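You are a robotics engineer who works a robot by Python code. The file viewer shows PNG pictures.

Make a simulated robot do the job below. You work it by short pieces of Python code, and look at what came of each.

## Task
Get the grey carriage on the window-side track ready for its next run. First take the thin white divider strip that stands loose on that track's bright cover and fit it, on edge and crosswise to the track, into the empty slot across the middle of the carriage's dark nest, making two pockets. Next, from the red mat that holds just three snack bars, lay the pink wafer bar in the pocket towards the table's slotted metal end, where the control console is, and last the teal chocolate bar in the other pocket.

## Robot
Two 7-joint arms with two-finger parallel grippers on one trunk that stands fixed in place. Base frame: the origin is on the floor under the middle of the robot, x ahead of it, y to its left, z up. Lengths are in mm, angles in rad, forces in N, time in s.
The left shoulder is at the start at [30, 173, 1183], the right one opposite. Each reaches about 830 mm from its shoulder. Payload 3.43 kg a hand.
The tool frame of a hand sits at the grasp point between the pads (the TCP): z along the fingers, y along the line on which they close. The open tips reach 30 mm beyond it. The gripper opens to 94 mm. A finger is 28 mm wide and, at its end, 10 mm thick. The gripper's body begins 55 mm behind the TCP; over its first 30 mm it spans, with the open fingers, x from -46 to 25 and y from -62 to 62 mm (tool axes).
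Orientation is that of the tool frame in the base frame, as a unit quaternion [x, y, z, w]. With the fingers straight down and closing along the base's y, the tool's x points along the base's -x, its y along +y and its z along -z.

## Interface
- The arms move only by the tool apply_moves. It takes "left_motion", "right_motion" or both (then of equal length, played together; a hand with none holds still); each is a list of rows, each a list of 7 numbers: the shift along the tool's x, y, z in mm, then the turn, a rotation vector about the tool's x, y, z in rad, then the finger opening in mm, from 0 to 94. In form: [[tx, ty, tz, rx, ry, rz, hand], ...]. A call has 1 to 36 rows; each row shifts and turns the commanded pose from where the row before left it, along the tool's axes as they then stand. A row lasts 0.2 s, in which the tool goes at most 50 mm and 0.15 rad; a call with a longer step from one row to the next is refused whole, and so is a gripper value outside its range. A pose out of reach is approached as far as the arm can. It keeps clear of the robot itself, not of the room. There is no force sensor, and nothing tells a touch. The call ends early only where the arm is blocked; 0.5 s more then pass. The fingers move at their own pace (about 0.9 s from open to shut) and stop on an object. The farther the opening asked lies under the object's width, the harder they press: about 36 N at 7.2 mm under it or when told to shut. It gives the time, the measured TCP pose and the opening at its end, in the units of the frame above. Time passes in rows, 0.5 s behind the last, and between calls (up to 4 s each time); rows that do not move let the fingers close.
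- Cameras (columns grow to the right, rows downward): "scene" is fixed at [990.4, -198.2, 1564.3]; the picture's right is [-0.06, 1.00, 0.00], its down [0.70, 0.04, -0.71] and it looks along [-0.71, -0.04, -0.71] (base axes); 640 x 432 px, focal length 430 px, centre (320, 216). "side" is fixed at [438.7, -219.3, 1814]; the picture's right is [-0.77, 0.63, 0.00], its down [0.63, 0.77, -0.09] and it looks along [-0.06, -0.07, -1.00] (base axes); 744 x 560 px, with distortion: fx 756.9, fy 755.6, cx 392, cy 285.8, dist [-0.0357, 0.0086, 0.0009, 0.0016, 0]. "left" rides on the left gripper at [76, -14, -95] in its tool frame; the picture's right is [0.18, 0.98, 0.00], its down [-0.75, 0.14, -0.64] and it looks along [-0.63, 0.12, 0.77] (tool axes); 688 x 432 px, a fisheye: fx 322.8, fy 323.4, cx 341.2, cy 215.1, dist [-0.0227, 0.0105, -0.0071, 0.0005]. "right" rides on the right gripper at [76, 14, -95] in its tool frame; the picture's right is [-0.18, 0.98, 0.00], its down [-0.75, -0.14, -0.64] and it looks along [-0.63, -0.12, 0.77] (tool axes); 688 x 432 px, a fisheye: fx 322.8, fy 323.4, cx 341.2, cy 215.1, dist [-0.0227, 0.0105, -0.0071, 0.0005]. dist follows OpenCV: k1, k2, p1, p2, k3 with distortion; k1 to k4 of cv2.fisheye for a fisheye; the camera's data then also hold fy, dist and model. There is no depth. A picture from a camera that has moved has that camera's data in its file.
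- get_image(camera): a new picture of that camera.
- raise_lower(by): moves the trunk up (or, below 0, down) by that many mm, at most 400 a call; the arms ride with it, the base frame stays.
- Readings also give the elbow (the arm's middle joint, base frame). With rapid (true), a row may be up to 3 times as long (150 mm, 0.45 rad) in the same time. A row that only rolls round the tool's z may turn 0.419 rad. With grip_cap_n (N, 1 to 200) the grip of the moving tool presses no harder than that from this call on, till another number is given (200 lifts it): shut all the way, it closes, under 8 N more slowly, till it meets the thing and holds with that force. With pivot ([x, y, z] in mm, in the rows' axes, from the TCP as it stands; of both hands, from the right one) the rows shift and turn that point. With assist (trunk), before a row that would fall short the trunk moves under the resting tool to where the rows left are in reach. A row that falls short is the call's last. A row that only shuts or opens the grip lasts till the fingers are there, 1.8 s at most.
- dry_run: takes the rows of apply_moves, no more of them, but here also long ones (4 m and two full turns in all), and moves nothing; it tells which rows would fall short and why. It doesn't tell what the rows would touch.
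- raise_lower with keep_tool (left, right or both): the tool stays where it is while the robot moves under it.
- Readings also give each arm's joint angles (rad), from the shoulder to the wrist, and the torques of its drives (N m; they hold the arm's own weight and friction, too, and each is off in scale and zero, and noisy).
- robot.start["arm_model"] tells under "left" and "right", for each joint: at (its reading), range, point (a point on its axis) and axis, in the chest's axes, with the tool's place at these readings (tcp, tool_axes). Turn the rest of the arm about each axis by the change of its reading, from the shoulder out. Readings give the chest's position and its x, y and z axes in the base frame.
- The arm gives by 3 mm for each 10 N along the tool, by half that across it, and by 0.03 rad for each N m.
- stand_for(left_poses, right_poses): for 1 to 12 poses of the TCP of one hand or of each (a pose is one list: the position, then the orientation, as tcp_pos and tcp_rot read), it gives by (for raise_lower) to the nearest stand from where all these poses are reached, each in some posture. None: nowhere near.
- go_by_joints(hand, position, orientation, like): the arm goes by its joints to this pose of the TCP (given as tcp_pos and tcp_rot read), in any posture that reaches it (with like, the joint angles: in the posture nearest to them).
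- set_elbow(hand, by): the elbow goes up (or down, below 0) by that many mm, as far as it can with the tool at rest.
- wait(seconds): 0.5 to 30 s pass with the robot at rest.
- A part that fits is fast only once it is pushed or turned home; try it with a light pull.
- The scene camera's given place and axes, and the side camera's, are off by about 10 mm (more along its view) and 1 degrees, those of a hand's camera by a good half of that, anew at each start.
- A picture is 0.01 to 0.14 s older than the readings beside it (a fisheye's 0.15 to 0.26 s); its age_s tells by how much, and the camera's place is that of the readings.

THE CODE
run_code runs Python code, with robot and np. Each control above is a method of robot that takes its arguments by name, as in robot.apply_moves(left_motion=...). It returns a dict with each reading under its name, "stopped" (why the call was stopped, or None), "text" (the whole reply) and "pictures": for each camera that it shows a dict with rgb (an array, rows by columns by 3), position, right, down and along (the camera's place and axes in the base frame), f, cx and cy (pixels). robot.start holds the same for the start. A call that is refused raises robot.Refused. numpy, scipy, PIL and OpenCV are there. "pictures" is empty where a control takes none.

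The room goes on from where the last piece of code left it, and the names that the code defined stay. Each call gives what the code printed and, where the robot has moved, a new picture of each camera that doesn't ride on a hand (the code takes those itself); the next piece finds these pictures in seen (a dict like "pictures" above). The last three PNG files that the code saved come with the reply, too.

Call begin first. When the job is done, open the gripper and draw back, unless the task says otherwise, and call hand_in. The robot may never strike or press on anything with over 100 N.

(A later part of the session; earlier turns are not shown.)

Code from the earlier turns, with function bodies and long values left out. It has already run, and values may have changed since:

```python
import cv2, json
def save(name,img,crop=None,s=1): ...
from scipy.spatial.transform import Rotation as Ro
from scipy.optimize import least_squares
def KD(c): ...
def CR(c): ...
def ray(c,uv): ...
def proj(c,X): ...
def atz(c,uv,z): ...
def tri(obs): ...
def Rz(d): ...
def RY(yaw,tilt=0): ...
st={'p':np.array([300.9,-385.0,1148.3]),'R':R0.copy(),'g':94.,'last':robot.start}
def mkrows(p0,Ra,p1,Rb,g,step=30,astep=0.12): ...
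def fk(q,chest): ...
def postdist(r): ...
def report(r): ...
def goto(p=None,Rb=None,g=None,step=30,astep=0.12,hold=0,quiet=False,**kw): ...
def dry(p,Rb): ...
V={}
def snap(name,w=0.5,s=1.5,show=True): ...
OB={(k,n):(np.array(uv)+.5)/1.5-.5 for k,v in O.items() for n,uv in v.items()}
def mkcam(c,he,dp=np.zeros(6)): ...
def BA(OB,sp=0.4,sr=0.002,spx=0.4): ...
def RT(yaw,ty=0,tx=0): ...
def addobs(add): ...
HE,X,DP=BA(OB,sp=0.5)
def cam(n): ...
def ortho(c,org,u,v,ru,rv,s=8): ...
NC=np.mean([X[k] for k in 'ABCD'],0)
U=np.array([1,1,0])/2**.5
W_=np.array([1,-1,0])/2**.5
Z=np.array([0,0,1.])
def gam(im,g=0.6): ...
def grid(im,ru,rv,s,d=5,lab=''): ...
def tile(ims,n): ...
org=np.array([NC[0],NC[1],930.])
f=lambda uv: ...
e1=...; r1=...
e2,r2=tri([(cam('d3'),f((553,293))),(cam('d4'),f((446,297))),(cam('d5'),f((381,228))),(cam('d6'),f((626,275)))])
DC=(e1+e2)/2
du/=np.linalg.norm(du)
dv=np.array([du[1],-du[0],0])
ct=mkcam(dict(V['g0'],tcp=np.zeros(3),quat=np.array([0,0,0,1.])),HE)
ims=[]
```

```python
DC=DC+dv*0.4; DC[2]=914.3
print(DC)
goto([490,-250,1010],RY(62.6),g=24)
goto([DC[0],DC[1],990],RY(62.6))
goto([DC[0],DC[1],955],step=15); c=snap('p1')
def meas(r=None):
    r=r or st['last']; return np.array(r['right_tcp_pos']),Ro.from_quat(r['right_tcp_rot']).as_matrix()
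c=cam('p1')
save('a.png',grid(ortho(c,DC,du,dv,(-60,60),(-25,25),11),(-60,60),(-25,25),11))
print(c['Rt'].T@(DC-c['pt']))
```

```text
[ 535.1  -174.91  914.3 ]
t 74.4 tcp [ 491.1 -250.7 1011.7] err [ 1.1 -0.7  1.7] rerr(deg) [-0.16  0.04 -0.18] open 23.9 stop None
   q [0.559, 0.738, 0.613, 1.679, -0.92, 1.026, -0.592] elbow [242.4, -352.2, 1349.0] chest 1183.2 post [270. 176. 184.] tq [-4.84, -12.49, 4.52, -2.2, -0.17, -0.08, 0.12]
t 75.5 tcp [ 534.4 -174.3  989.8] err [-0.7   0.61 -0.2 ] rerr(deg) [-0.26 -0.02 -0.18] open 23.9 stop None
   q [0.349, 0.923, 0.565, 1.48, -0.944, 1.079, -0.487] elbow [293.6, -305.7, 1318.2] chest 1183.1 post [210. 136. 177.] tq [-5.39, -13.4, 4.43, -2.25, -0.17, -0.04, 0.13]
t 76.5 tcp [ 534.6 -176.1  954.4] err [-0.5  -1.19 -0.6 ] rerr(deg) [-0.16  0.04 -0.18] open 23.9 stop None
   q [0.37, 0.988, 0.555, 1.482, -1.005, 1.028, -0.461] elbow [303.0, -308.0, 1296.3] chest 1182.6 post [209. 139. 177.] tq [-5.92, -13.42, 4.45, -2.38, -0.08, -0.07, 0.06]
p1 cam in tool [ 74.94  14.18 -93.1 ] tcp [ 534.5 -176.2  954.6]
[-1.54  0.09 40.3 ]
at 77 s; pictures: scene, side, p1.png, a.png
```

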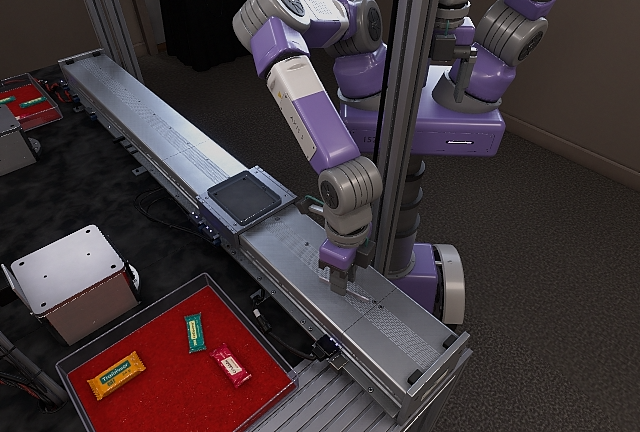

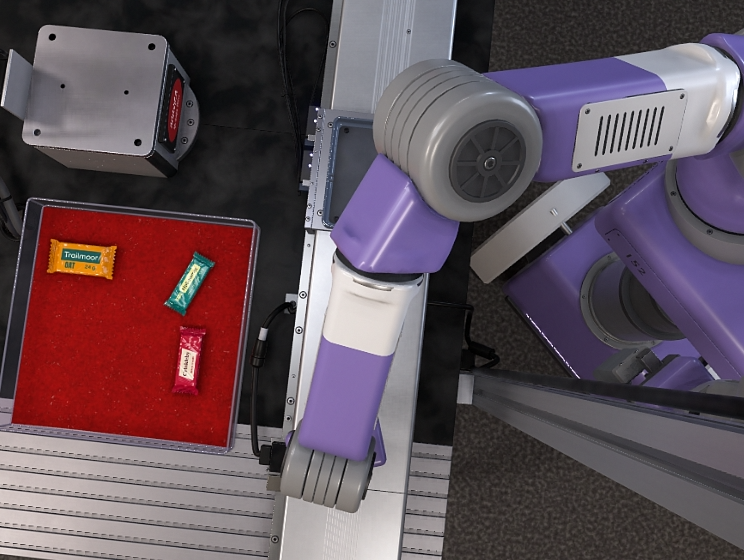

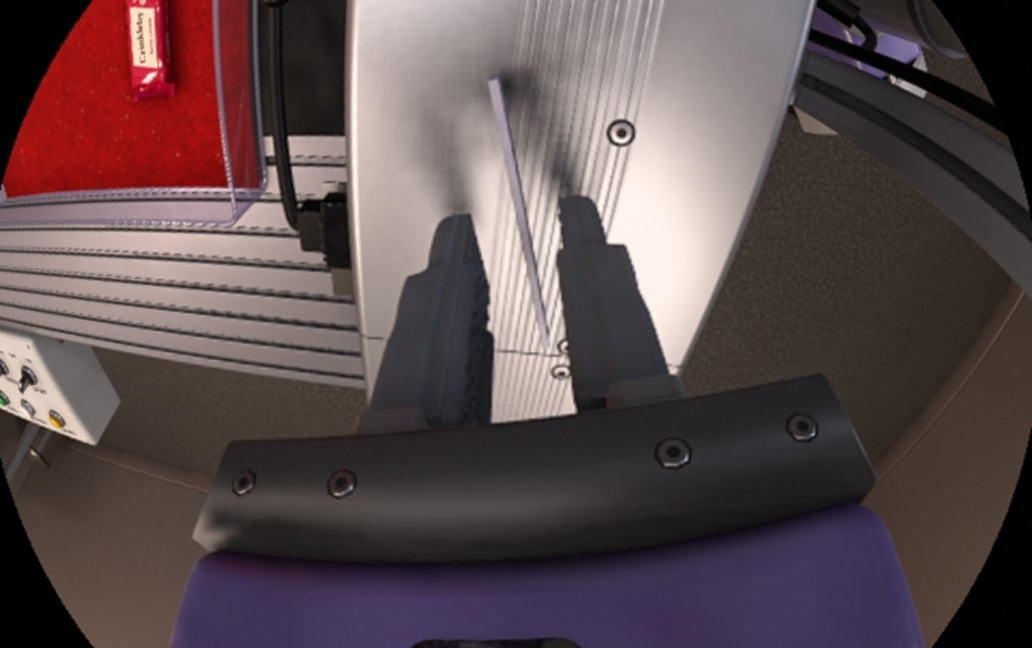

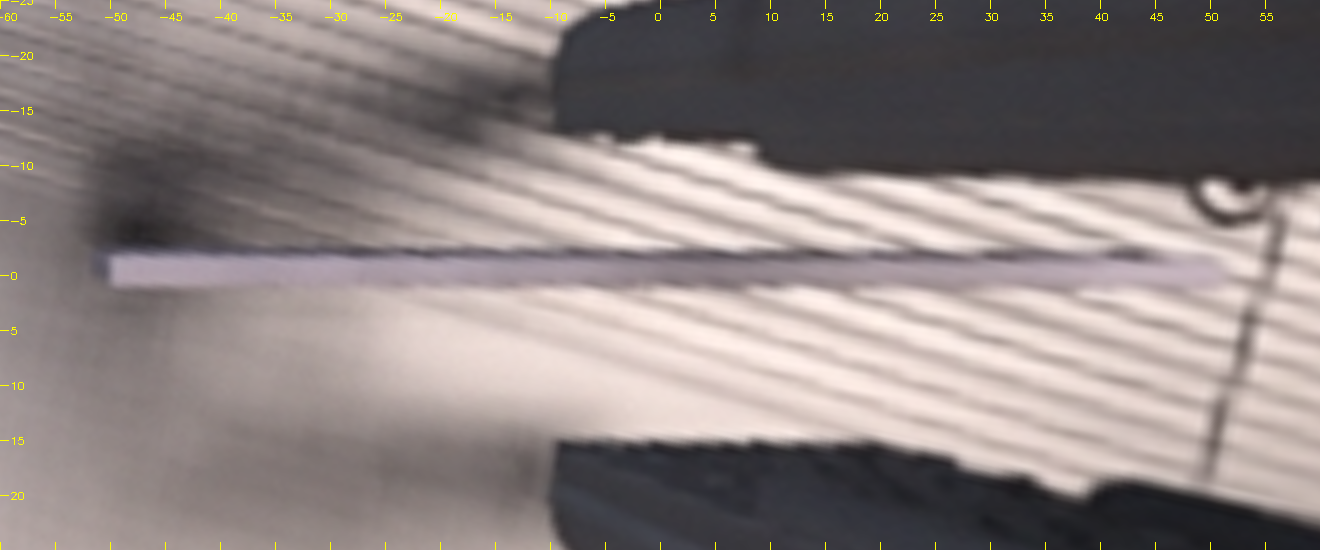

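```python
goto(np.array([DC[0],DC[1],943])+du*1.0-dv*0.4,step=6)
goto(np.array([DC[0],DC[1],937.4])+du*1.0-dv*0.4,step=3); snap('p2')
c=cam('p2')
save('a.png',grid(ortho(c,DC,du,dv,(-60,60),(-25,25),11),(-60,60),(-25,25),11))
print(c['Rt'].T@(DC-c['pt']))
```

```text
t 78.1 tcp [ 535.  -174.7  942.9] err [-0.21 -0.86 -0.1 ] rerr(deg) [-0.16  0.04 -0.18] open 23.9 stop None
   q [0.367, 1.011, 0.541, 1.477, -1.016, 1.009, -0.454] elbow [304.1, -303.0, 1288.1] chest 1182.6 post [206. 139. 176.] tq [-6.6, -13.19, 4.28, -2.12, -0.06, 0.12, 0.02]
t 78.8 tcp [ 534.5 -174.1  936.6] err [-0.71 -0.26 -0.8 ] rerr(deg) [-0.16  0.04 -0.18] open 23.9 stop None
   q [0.367, 1.018, 0.534, 1.478, -1.021, 0.998, -0.45] elbow [306.5, -302.4, 1288.9] chest 1182.6 post [206. 139. 176.] tq [-5.9, -12.96, 4.23, -2.3, -0.16, -0.07, 0.08]
p2 cam in tool [ 74.53  14.05 -94.21] tcp [ 534.5 -174.2  936.4]
[ 0.29 -0.85 22.1 ]
at 79 s; pictures: scene, side, p2.png, a.png
```

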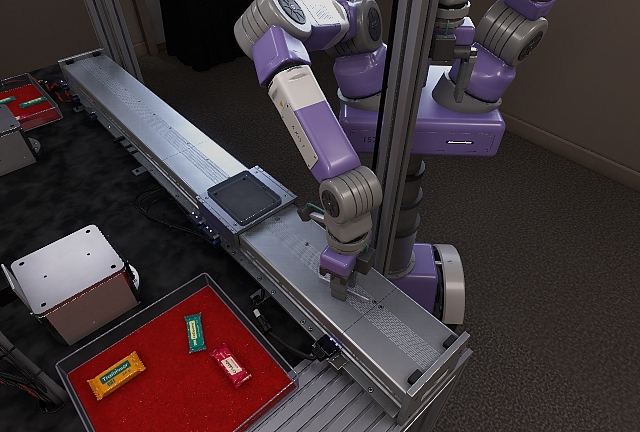

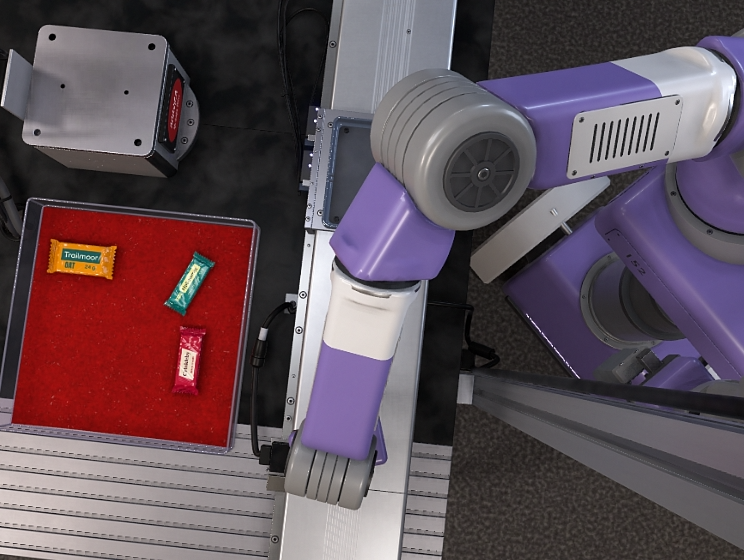

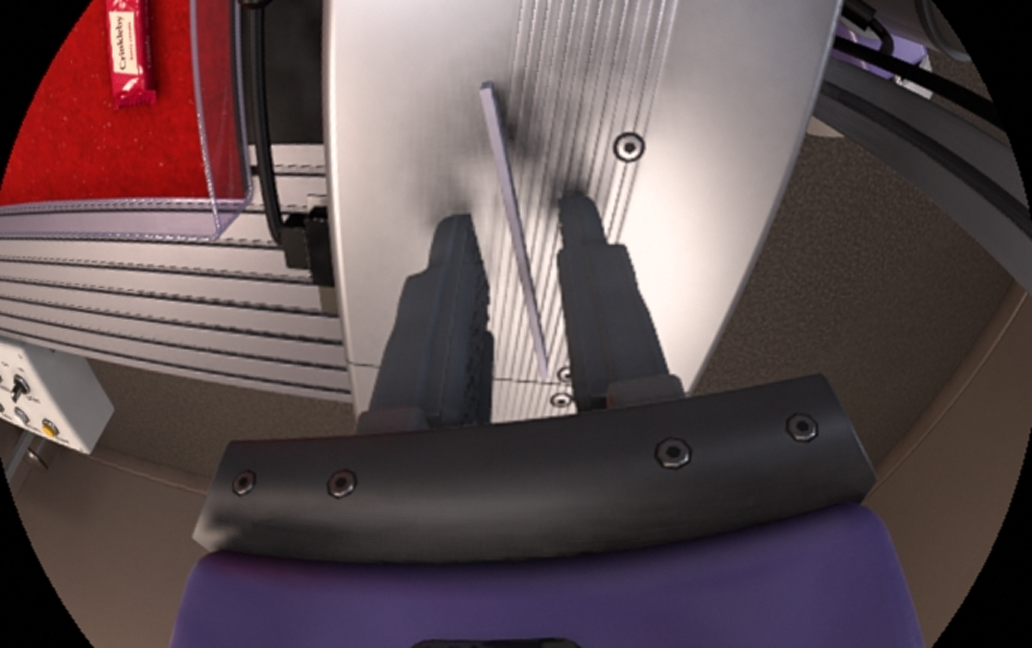

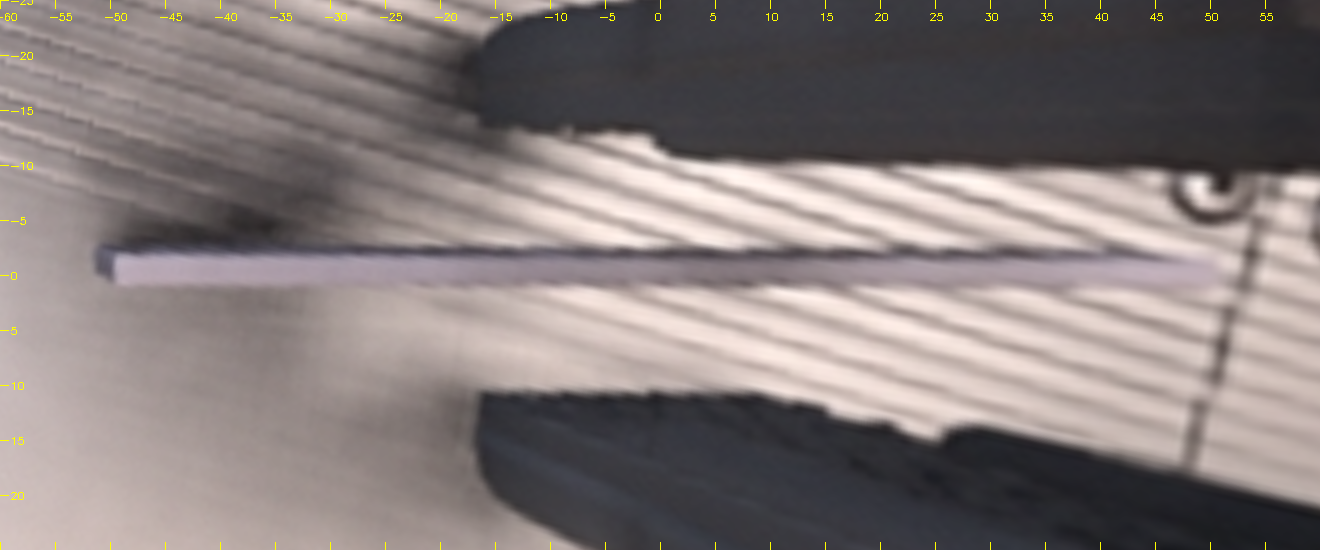

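```python
goto(g=14,quiet=True); goto(g=7,quiet=True); goto(g=0,hold=3); snap('p3',show=False)
goto(st['p']+[0,0,15],step=5); snap('p4')
def camT(n): return mkcam(dict(V[n],tcp=np.zeros(3),quat=np.array([0,0,0,1.])),HE)
ex,ey,ez=np.eye(3)
def inhand(ns,z=22.1,name='a.png'):
    save(name,tile([grid(gam(ortho(camT(n),[0,0,z],ex,ey,(0,60),(-8,8),20),0.8),(0,60),(-8,8),20,d=2,lab=n) for n in ns],1))
inhand(['p2','p3','p4'])
```

```text
t 82.1 tcp [ 534.5 -174.2  936.4] err [-0.71 -0.36 -1.  ] rerr(deg) [-0.16  0.04 -0.18] open 2.0 stop None
   q [0.367, 1.018, 0.534, 1.478, -1.023, 0.998, -0.45] elbow [309.3, -303.5, 1287.4] chest 1182.6 post [206. 139. 176.] tq [-6.01, -13.25, 4.53, -2.18, -0.07, 0.01, 0.06]
p3 cam in tool [ 74.45  14.1  -94.21] tcp [ 534.5 -174.2  936.4]
t 83.5 tcp [ 535.3 -175.1  951.6] err [ 0.09 -1.26 -0.8 ] rerr(deg) [-0.2  -0.12 -0.18] open 2.0 stop None
   q [0.365, 0.99, 0.546, 1.484, -1.002, 1.019, -0.459] elbow [303.2, -305.7, 1294.7] chest 1182.7 post [208. 138. 176.] tq [-6.29, -12.85, 4.48, -2.21, 0.01, 0.13, 0.04]
p4 cam in tool [ 75.3   13.99 -95.  ] tcp [ 535.3 -175.   951.2]
at 84 s; pictures: scene, side, p4.png, a.png
```

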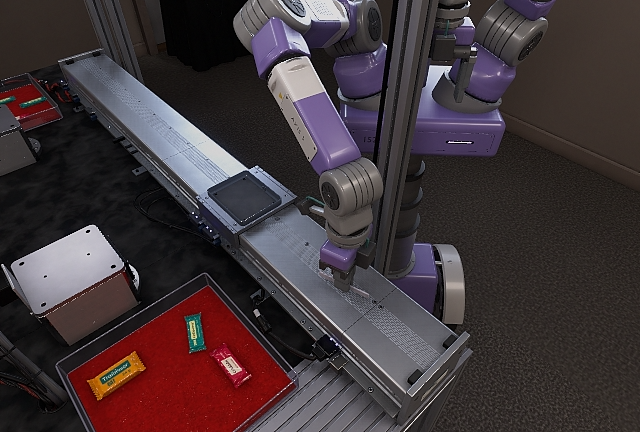

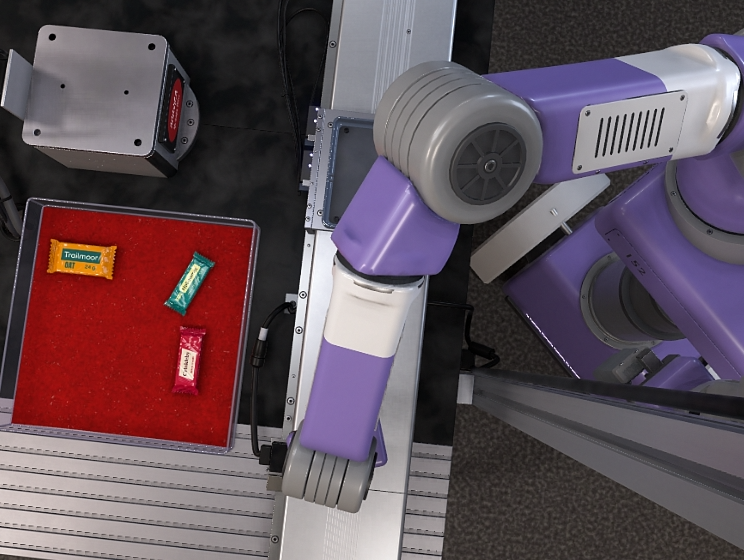

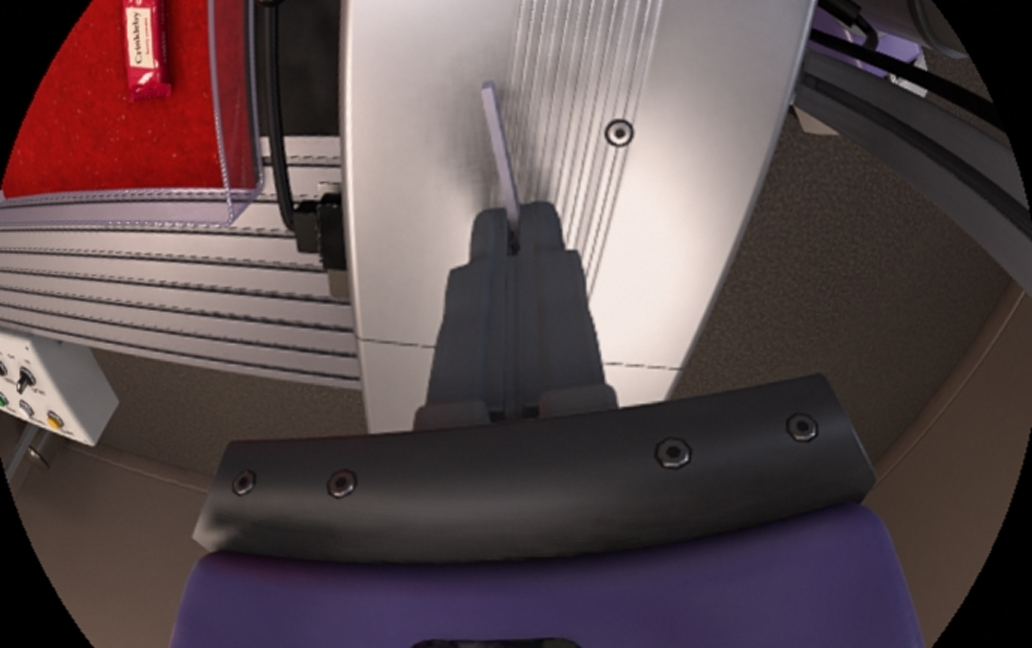

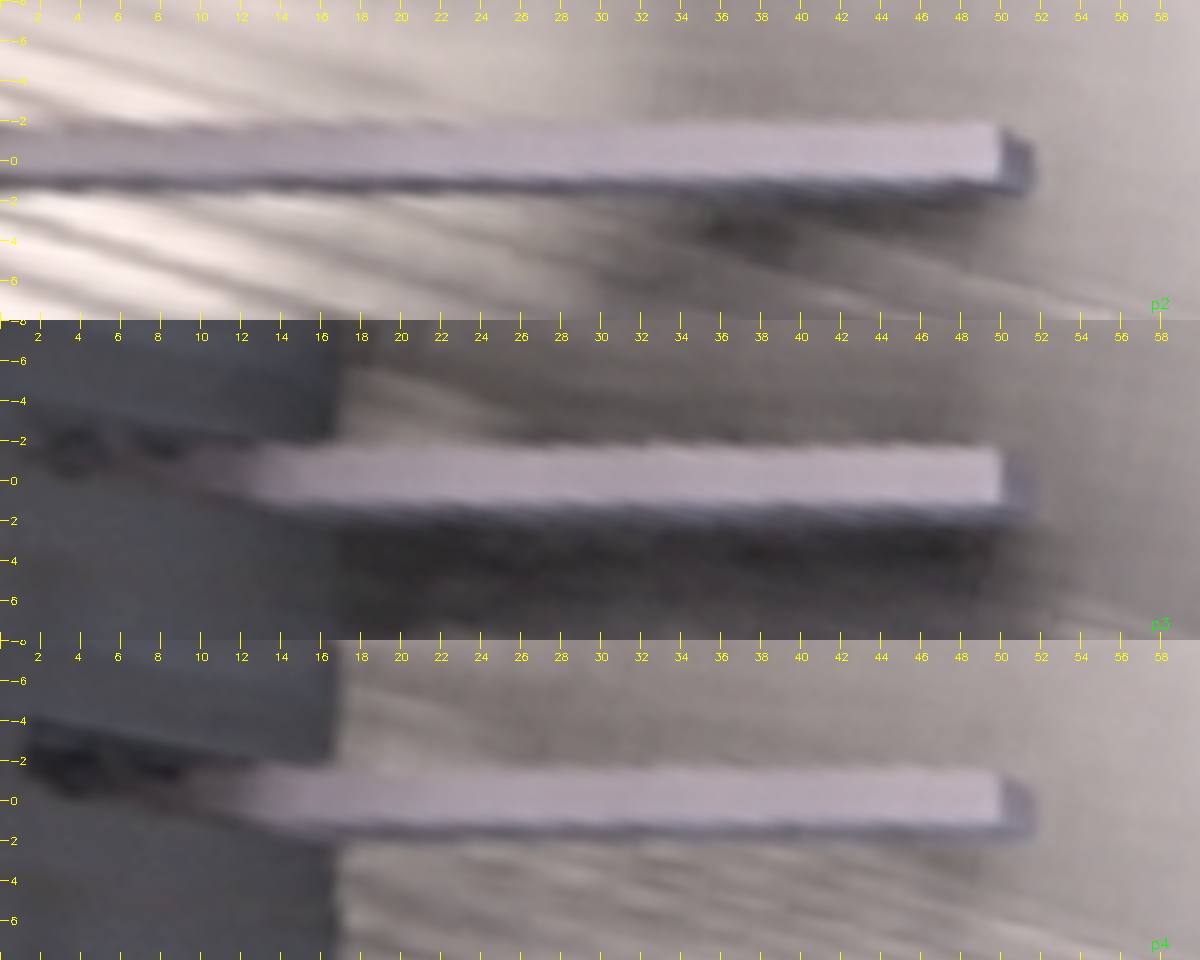

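```python
goto(st['p']+[0,0,55])
goto([480,-260,1010])
goto([380,-350,1010],RY(20))
SL=np.array([NC[0],NC[1],0])+5.95*U
print(SL)
goto(SL+[0,0,1000],RY(-45))
goto(SL+[0,0,974],step=10); snap('i1')
inhand(['p4','i1'])
```

```text
t 84.9 tcp [ 536.1 -175.  1005.3] err [ 0.89 -1.16 -2.1 ] rerr(deg) [-0.16  0.04 -0.18] open 2.0 stop None
   q [0.349, 0.895, 0.586, 1.48, -0.927, 1.108, -0.496] elbow [291.6, -304.9, 1324.3] chest 1182.6 post [212. 135. 176.] tq [-6.08, -12.9, 4.58, -2.68, -0.02, 0.11, 0.05]
t 86.2 tcp [ 480.  -260.9 1009.6] err [ 0.  -0.9 -0.4] rerr(deg) [ 0.06 -0.1  -0.18] open 2.0 stop None
   q [0.595, 0.71, 0.616, 1.723, -0.922, 1.0, -0.602] elbow [234.8, -356.8, 1354.9] chest 1183.6 post [278. 180. 185.] tq [-5.4, -11.93, 4.21, -2.47, -0.04, 0.12, 0.12]
t 88.1 tcp [ 377.9 -349.6 1009.1] err [-2.1  0.4 -0.9] rerr(deg) [-0.02  0.11 -0.3 ] open 2.0 stop None
   q [0.806, 0.424, 0.468, 2.012, -0.777, 0.768, -0.154] elbow [155.1, -369.5, 1409.2] chest 1183.6 post [325. 242. 242.] tq [-3.65, -10.62, 2.99, -2.44, -0.14, -0.13, 0.1]
[ 318.34 -389.02    0.  ]
t 90.6 tcp [ 318.1 -388.1  999. ] err [-0.24  0.92 -1.  ] rerr(deg) [ 0.13  0.32 -0.54] open 2.0 stop None
   q [0.791, 0.305, 0.222, 2.142, -0.658, 0.609, 0.738] elbow [127.1, -356.6, 1433.2] chest 1183.6 post [333. 286. 286.] tq [-2.86, -9.69, 1.87, -2.33, -0.13, -0.1, 0.06]
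t 91.5 tcp [ 317.9 -387.4  973.7] err [-0.44  1.62 -0.3 ] rerr(deg) [ 0.19  0.17 -0.28] open 2.0 stop None
   q [0.803, 0.372, 0.218, 2.143, -0.744, 0.555, 0.808] elbow [138.9, -365.8, 1417.1] chest 1182.7 post [330. 286. 286.] tq [-3.62, -10.07, 1.92, -2.08, -0.09, -0.06, 0.13]
i1 cam in tool [ 75.56  15.28 -93.99] tcp [ 317.7 -387.5  974. ]
at 92 s; pictures: scene, side, i1.png, a.png
```

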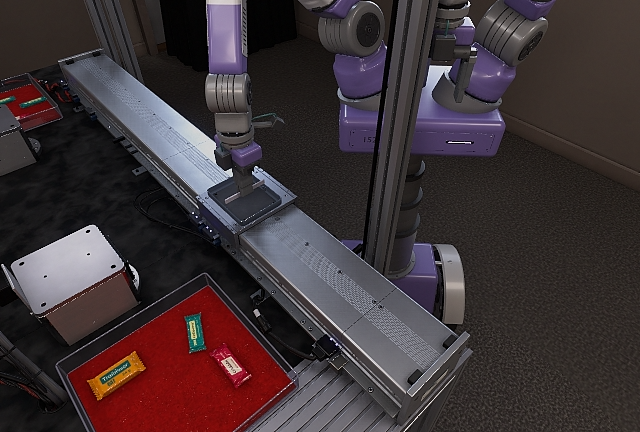

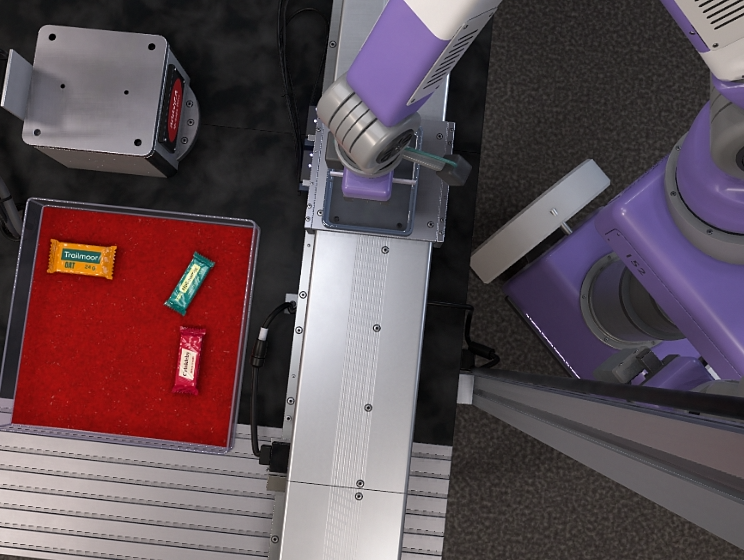

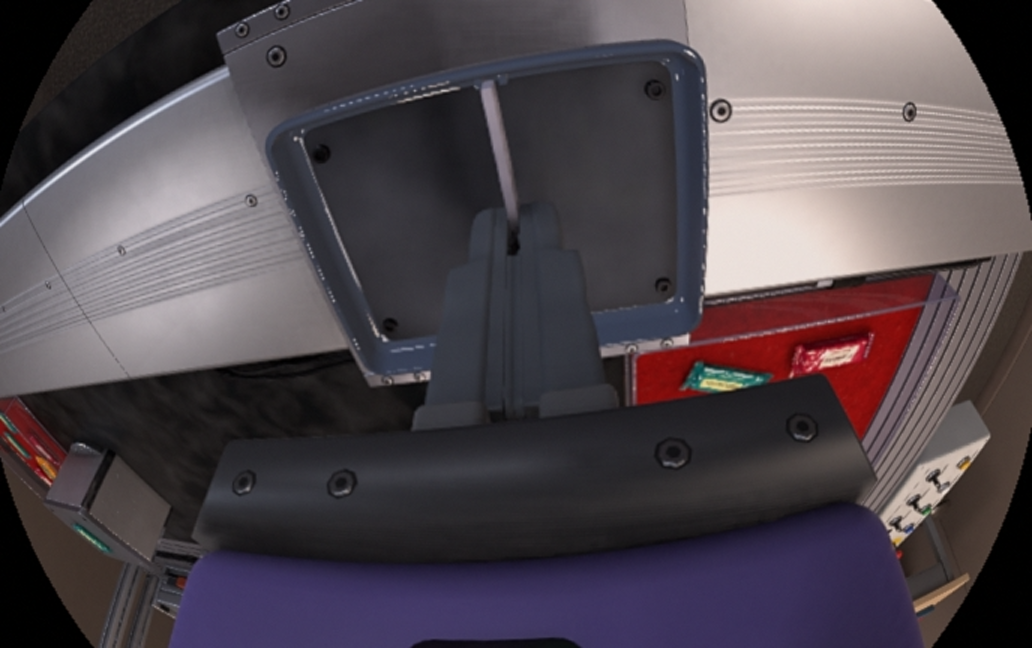

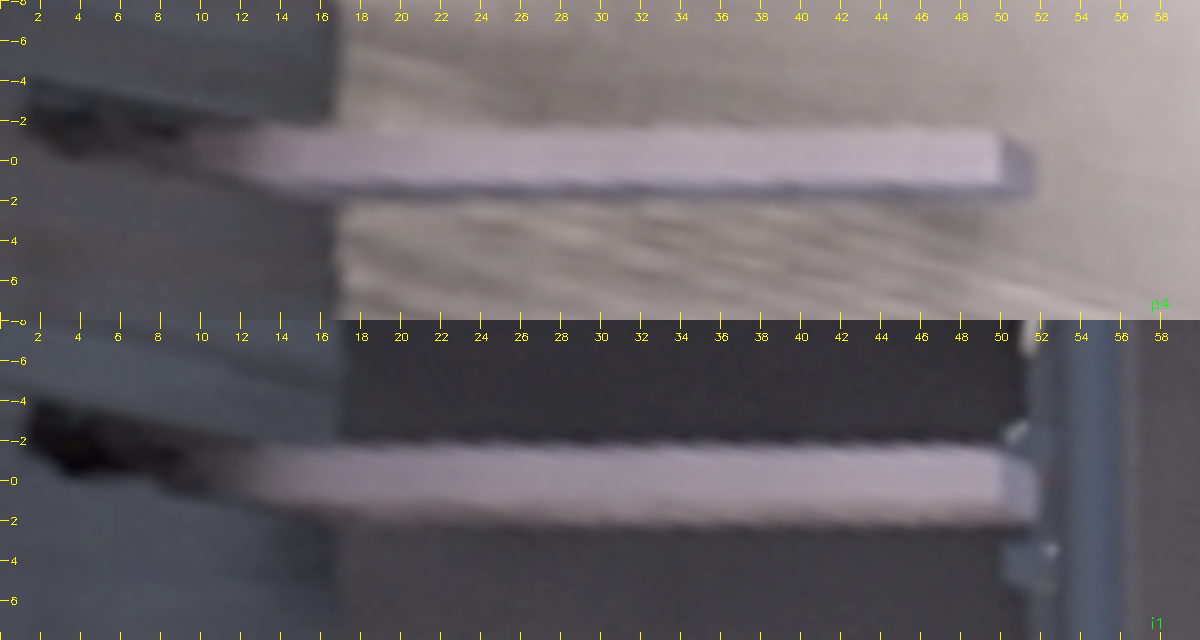

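```python
def patch(c,k,r,s=8):
    g=ortho(c,X[k],U,W_,(-r,r),(-r,r),s).astype(np.float32).mean(2); return np.log(g+8)
TP={}
for k in ['A','B','C','D','pC','pB','s1','s2','s0']:
    ps=[patch(cam(n),k,4.5) for (kk,n) in OB if kk==k and n in ('n2','n5','n6','t6','n4','t3','t5','n9','t4','d1','d2')]
    TP[k]=np.mean([(p-p.mean())/p.std() for p in ps],0).astype(np.float32)
def locate(n,keys=('A','B','C','D','pC','s1','s2','s0'),verbose=True):
    dp=np.zeros(6)
    for it in range(2):
        c=mkcam(V[n],HE,dp); obs={};sc={}
        for k in keys:
            m=cv2.matchTemplate(patch(c,k,7.5),TP[k],cv2.TM_CCOEFF_NORMED); _,mx,_,(x,y)=cv2.minMaxLoc(m); sc[k]=round(mx,2)
            if mx<0.6 or min(x,y)<1 or max(x,y)>=m.shape[0]-1: continue
            fx=x+0.5*(m[y,x-1]-m[y,x+1])/(m[y,x-1]-2*m[y,x]+m[y,x+1]); fy=y+0.5*(m[y-1,x]-m[y+1,x])/(m[y-1,x]-2*m[y,x]+m[y+1,x])
            obs[k]=proj(c,X[k]+U*(fx/8-3)+W_*(fy/8-3))
        Xs=np.array([X[k] for k in obs]);uv=np.array(list(obs.values()))
        s=least_squares(lambda d:np.r_[((proj(mkcam(V[n],HE,d),Xs)-uv)/0.3).ravel(),d[:3]/0.6,d[3:]/0.002],dp,x_scale=[1,1,1,.003,.003,.003],loss='soft_l1',f_scale=2); dp=s.x
    DP[n]=dp
    if verbose: print('dp',dp[:3],np.degrees(dp[3:]),'rms',np.sqrt(np.mean(s.fun[:-6]**2))*.3,sc)
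    return cam(n)
def divpose(n):
    c=locate(n); out=[]
    for nm,x in (('near',50.0),('far',-50.5)):
        w=c['pt']+c['Rt']@np.array([x,-0.25,31.2]); out.append([(w-SL)@U,(w-SL)@W_,w[2]])
    out=np.array(out); print('near/far (u,w,z)',out[0],out[1],'mean',out.mean(0)); return out
o=divpose('i1')
save('a.png',grid(gam(ortho(cam('i1'),SL+[0,0,930],U,W_,(-15,15),(-60,-35),30)),(-15,15),(-60,-35),30,d=2))
```

```text
dp [-0.07 -0.4  -0.18] [-0.06  0.05 -0.02] rms 0.22318714698138906 {'A': 0.8, 'B': 0.78, 'C': 0.91, 'D': 0.92, 'pC': 0.91, 's1': 0.92, 's2': 0.83, 's0': 0.86}
near/far (u,w,z) [  0.3  -51.37 942.74] [ -0.24  49.13 942.5 ] mean [  0.03  -1.12 942.62]
at 92 s; pictures: a.png
```

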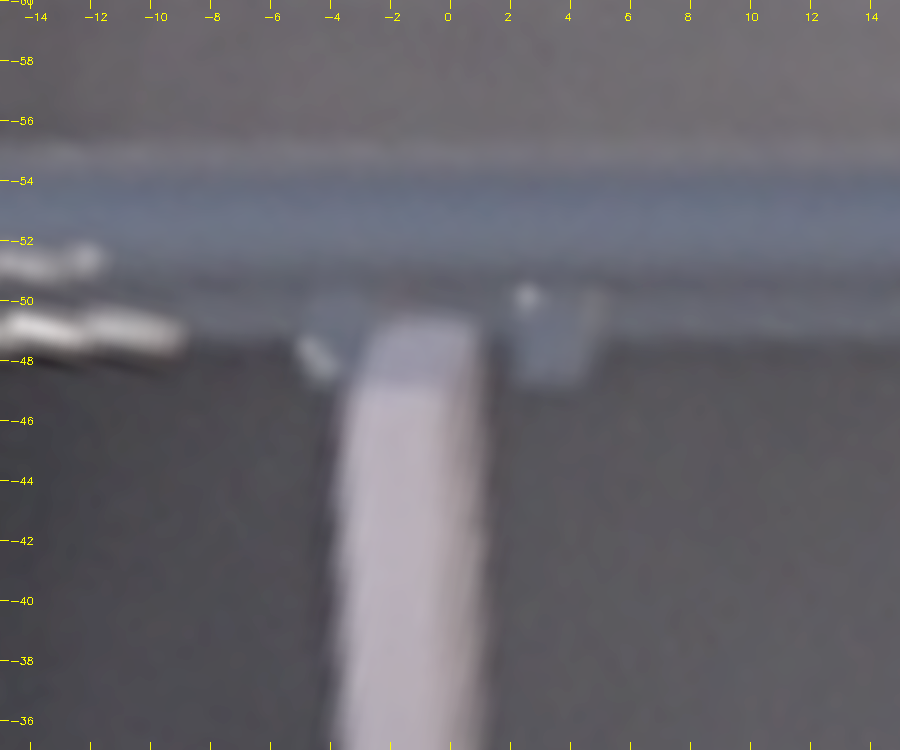

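```python
goto(st['p']+1.1*W_+[0,0,-5],Rz(0.3)@st['R'],step=2.5); snap('i2',show=False); o=divpose('i2')
```

```text
t 93.2 tcp [ 318.7 -391.1  969.3] err [-0.42 -1.3   0.3 ] rerr(deg) [ 0.04  0.11 -0.07] open 2.0 stop None
   q [0.801, 0.387, 0.211, 2.136, -0.754, 0.548, 0.808] elbow [142.5, -373.3, 1417.4] chest 1182.7 post [330. 287. 287.] tq [-2.81, -9.75, 2.14, -2.4, -0.13, 0.09, 0.06]
i2 cam in tool [ 76.58  16.35 -93.64] tcp [ 318.7 -391.1  969.2]
dp [ 0.16  1.6  -0.26] [-0.   -0.01 -0.05] rms 0.2347806375841419 {'A': 0.81, 'B': 0.77, 'C': 0.89, 'D': 0.86, 'pC': 0.89, 's1': 0.91, 's2': 0.84, 's0': 0.86}
near/far (u,w,z) [ -0.42 -49.4  937.92] [ -0.12  51.1  937.56] mean [ -0.27   0.85 937.74]
at 94 s; pictures: scene, side
```

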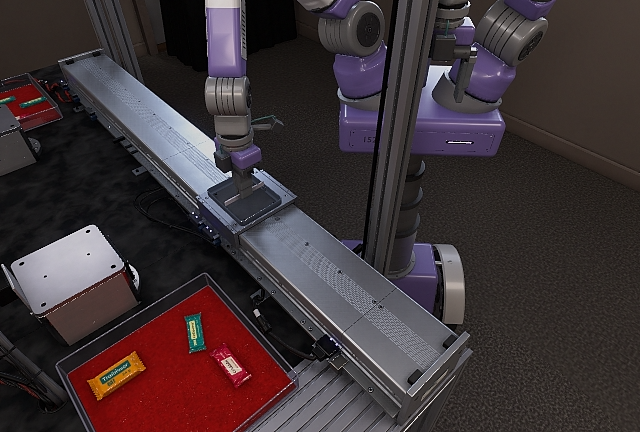

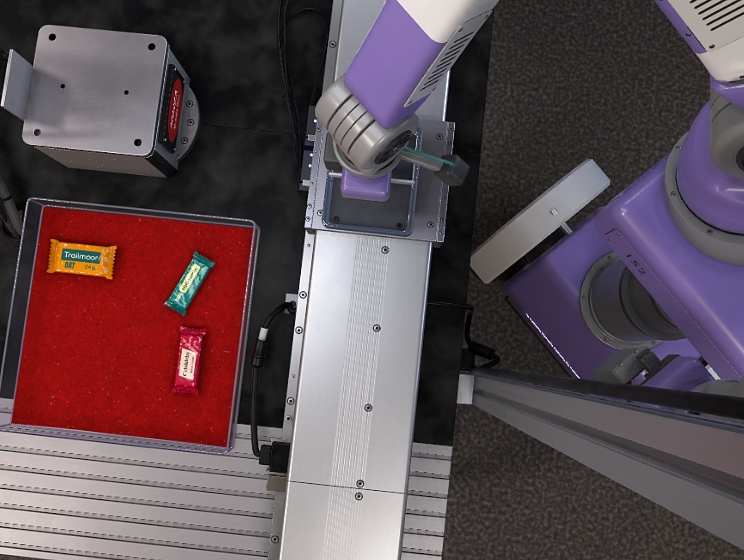

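```python
goto(st['p']+0.25*U-0.65*W_+[0,0,-3],Rz(-0.08)@st['R'],step=1.5); snap('i3',show=False); o=divpose('i3')
```

```text
t 94.3 tcp [ 318.5 -389.7  965.8] err [-0.33 -0.54 -0.2 ] rerr(deg) [0.09 0.21 0.01] open 2.0 stop None
   q [0.796, 0.393, 0.206, 2.138, -0.763, 0.539, 0.819] elbow [142.9, -368.8, 1415.3] chest 1182.7 post [329. 286. 286.] tq [-3.81, -9.91, 1.96, -1.94, -0.12, -0.09, 0.1]
i3 cam in tool [ 75.99  15.19 -94.66] tcp [ 318.5 -389.5  965.9]
dp [0.07 1.12 0.41] [ 0.06 -0.   -0.08] rms 0.2279823935579516 {'A': 0.78, 'B': 0.76, 'C': 0.86, 'D': 0.84, 'pC': 0.89, 's1': 0.9, 's2': 0.81, 's0': 0.86}
near/far (u,w,z) [  0.18 -50.35 935.2 ] [  0.44  50.15 935.01] mean [  0.31  -0.1  935.11]
at 95 s; pictures: scene, side
```

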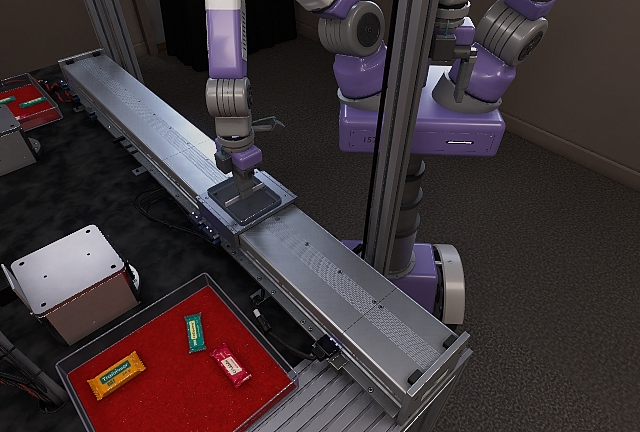

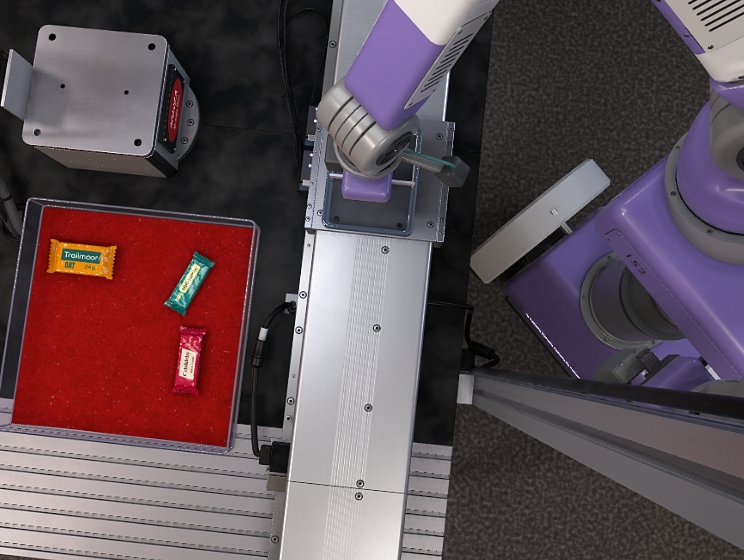

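```python
goto(st['p']-0.2*U+[0,0,-3.5],Rz(-0.06)@st['R'],step=1.2); snap('i4',show=False); o=divpose('i4')
save('a.png',grid(gam(ortho(cam('i4'),SL+[0,0,930],U,W_,(-15,15),(-60,-35),30)),(-15,15),(-60,-35),30,d=2))
```

```text
t 95.8 tcp [ 317.8 -388.5  962.2] err [-0.89  0.8  -0.3 ] rerr(deg) [-0.06  0.15  0.07] open 2.0 stop None
   q [0.792, 0.403, 0.197, 2.14, -0.773, 0.529, 0.826] elbow [144.2, -373.5, 1409.4] chest 1182.7 post [328. 286. 286.] tq [-3.48, -10.6, 2.37, -2.09, 0.04, 0.11, 0.07]
i4 cam in tool [ 75.28  14.33 -94.66] tcp [ 318.  -388.4  962.5]
dp [ 0.11  0.08 -0.2 ] [ 0.06  0.   -0.07] rms 0.23496280176173 {'A': 0.77, 'B': 0.72, 'C': 0.88, 'D': 0.89, 'pC': 0.89, 's1': 0.88, 's2': 0.83, 's0': 0.85}
near/far (u,w,z) [ -0.11 -50.72 931.19] [  0.17  49.78 931.01] mean [  0.03  -0.47 931.1 ]
at 96 s; pictures: scene, side, a.png
```

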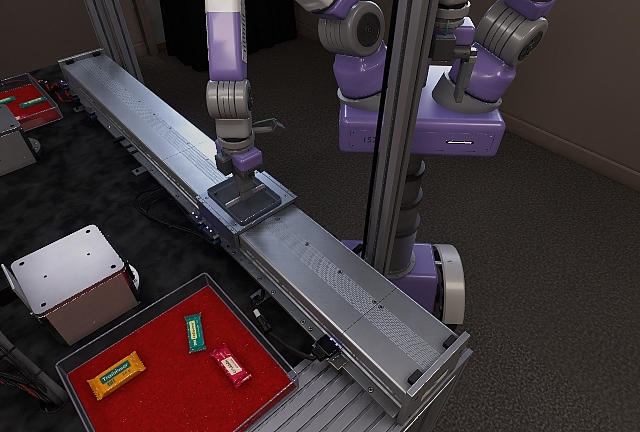

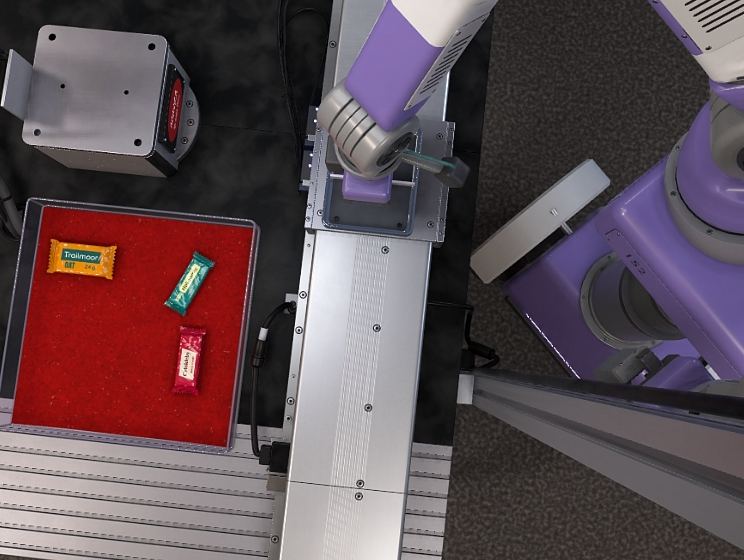

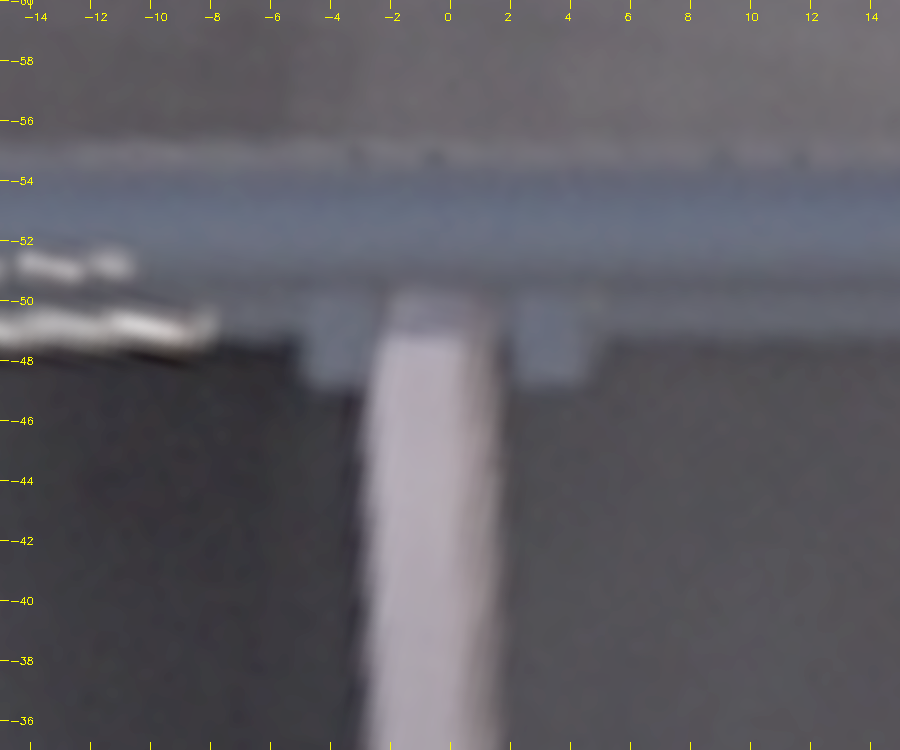

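```python
goto(st['p']+0.4*W_+[0,0,-4],step=1.0); snap('i5',show=False); o=divpose('i5')
save('b.png',grid(gam(ortho(cam('i5'),SL+[0,0,930],U,W_,(-15,15),(-60,-35),30)),(-15,15),(-60,-35),30,d=2))
inhand(['i4','i5'])
```

```text
t 97.4 tcp [ 318.3 -388.   957.7] err [-0.67  1.58 -0.8 ] rerr(deg) [ 0.04  0.11 -0.44] open 2.0 stop None
   q [0.787, 0.412, 0.188, 2.14, -0.782, 0.52, 0.841] elbow [147.2, -372.6, 1409.7] chest 1182.7 post [328. 286. 285.] tq [-3.78, -9.85, 1.99, -2.08, -0.12, -0.1, 0.14]
i5 cam in tool [ 75.63  14.97 -95.57] tcp [ 318.3 -388.   957.6]
dp [-0.16 -0.47  1.  ] [-0.02  0.05 -0.04] rms 0.2527129043793588 {'A': 0.76, 'B': 0.74, 'C': 0.85, 'D': 0.85, 'pC': 0.89, 's1': 0.87, 's2': 0.8, 's0': 0.86}
near/far (u,w,z) [  0.23 -50.6  927.51] [ -0.34  49.9  927.29] mean [ -0.05  -0.35 927.4 ]
at 98 s; pictures: scene, side, b.png, a.png
```

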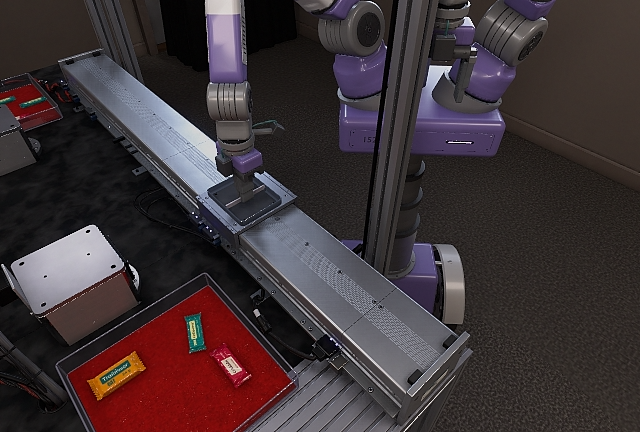

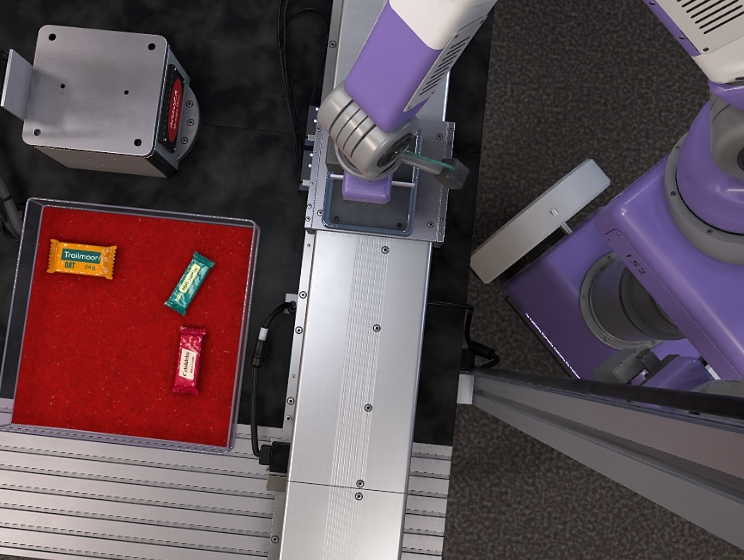

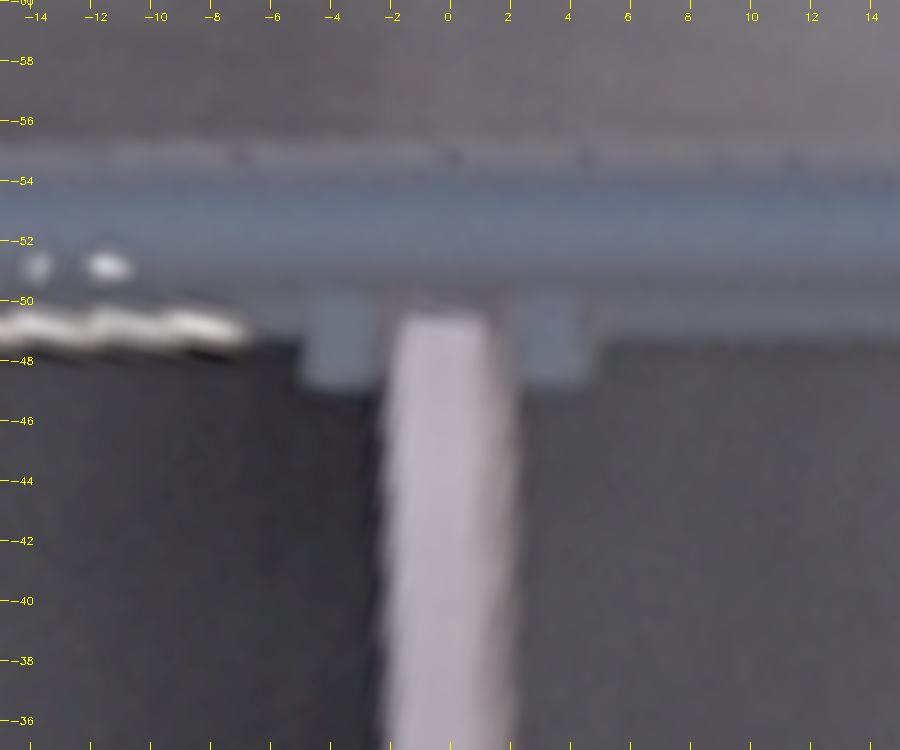

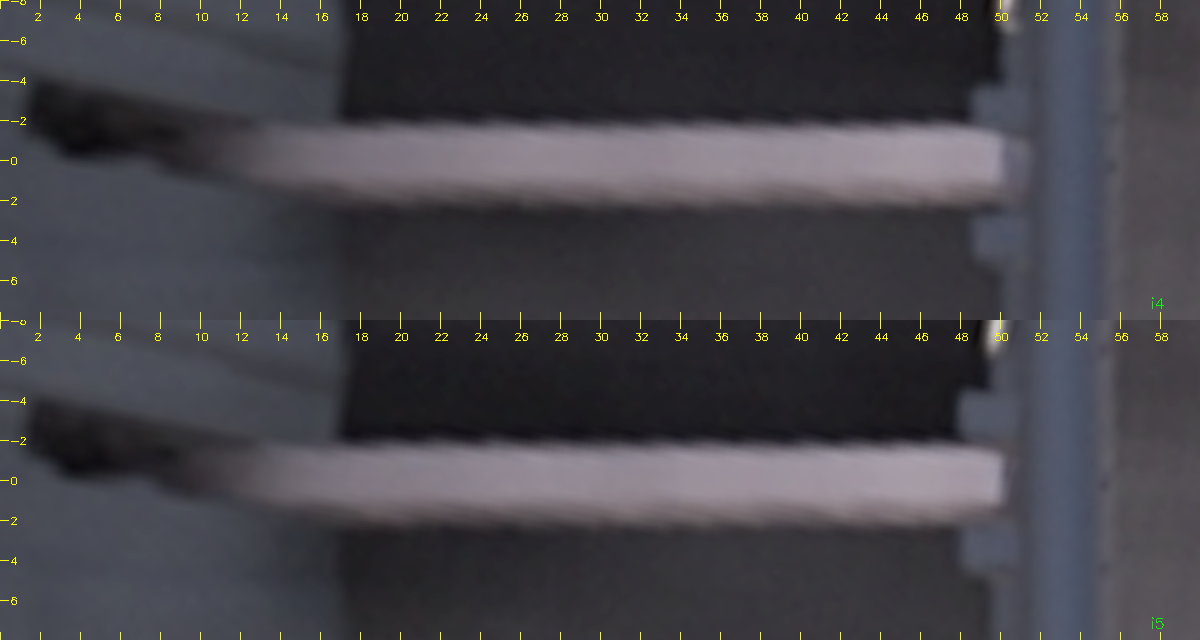

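```python
goto(st['p']+0.3*W_+[0,0,-3.5],Rz(0.1)@st['R'],step=1.0); snap('i6',show=False); o=divpose('i6')
goto(st['p']+[0,0,-2],step=1.0); snap('i7',show=False); o=divpose('i7')
inhand(['i5','i6','i7'])
```

```text
t 98.9 tcp [ 318.5 -390.2  954.7] err [-0.69 -0.4  -0.3 ] rerr(deg) [ 0.04  0.11 -0.54] open 2.0 stop None
   q [0.785, 0.422, 0.182, 2.136, -0.789, 0.513, 0.845] elbow [150.9, -374.3, 1408.4] chest 1182.7 post [327. 286. 286.] tq [-3.43, -10.0, 2.11, -2.07, -0.12, -0.03, 0.11]
i6 cam in tool [ 75.99  17.02 -95.77] tcp [ 318.6 -390.2  954.7]
dp [-0.31  0.75  0.4 ] [-0.    0.05 -0.04] rms 0.25520416383126826 {'A': 0.75, 'B': 0.75, 'C': 0.85, 'D': 0.85, 'pC': 0.87, 's1': 0.83, 's2': 0.78, 's0': 0.84}
near/far (u,w,z) [ -0.35 -49.81 924.03] [ -0.92  50.69 923.78] mean [ -0.63   0.44 923.9 ]
t 100.0 tcp [ 318.6 -389.6  952.8] err [-0.59  0.2  -0.2 ] rerr(deg) [-0.11  0.04 -0.54] open 2.0 stop None
   q [0.784, 0.426, 0.178, 2.135, -0.792, 0.51, 0.85] elbow [152.4, -374.8, 1408.6] chest 1182.8 post [327. 287. 286.] tq [-3.14, -8.47, 1.84, -1.63, 0.06, 0.04, 0.03]
i7 cam in tool [ 75.46  16.07 -95.39] tcp [ 318.6 -389.6  952.8]
dp [-0.28  0.23  1.39] [ 0.02  0.03 -0.06] rms 0.24012782711513364 {'A': 0.72, 'B': 0.76, 'C': 0.81, 'D': 0.86, 'pC': 0.87, 's1': 0.82, 's2': 0.83, 's0': 0.85}
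near/far (u,w,z) [ -0.27 -49.77 922.98] [ -0.88  50.73 922.99] mean [ -0.58   0.48 922.99]
at 100 s; pictures: scene, side, a.png
```

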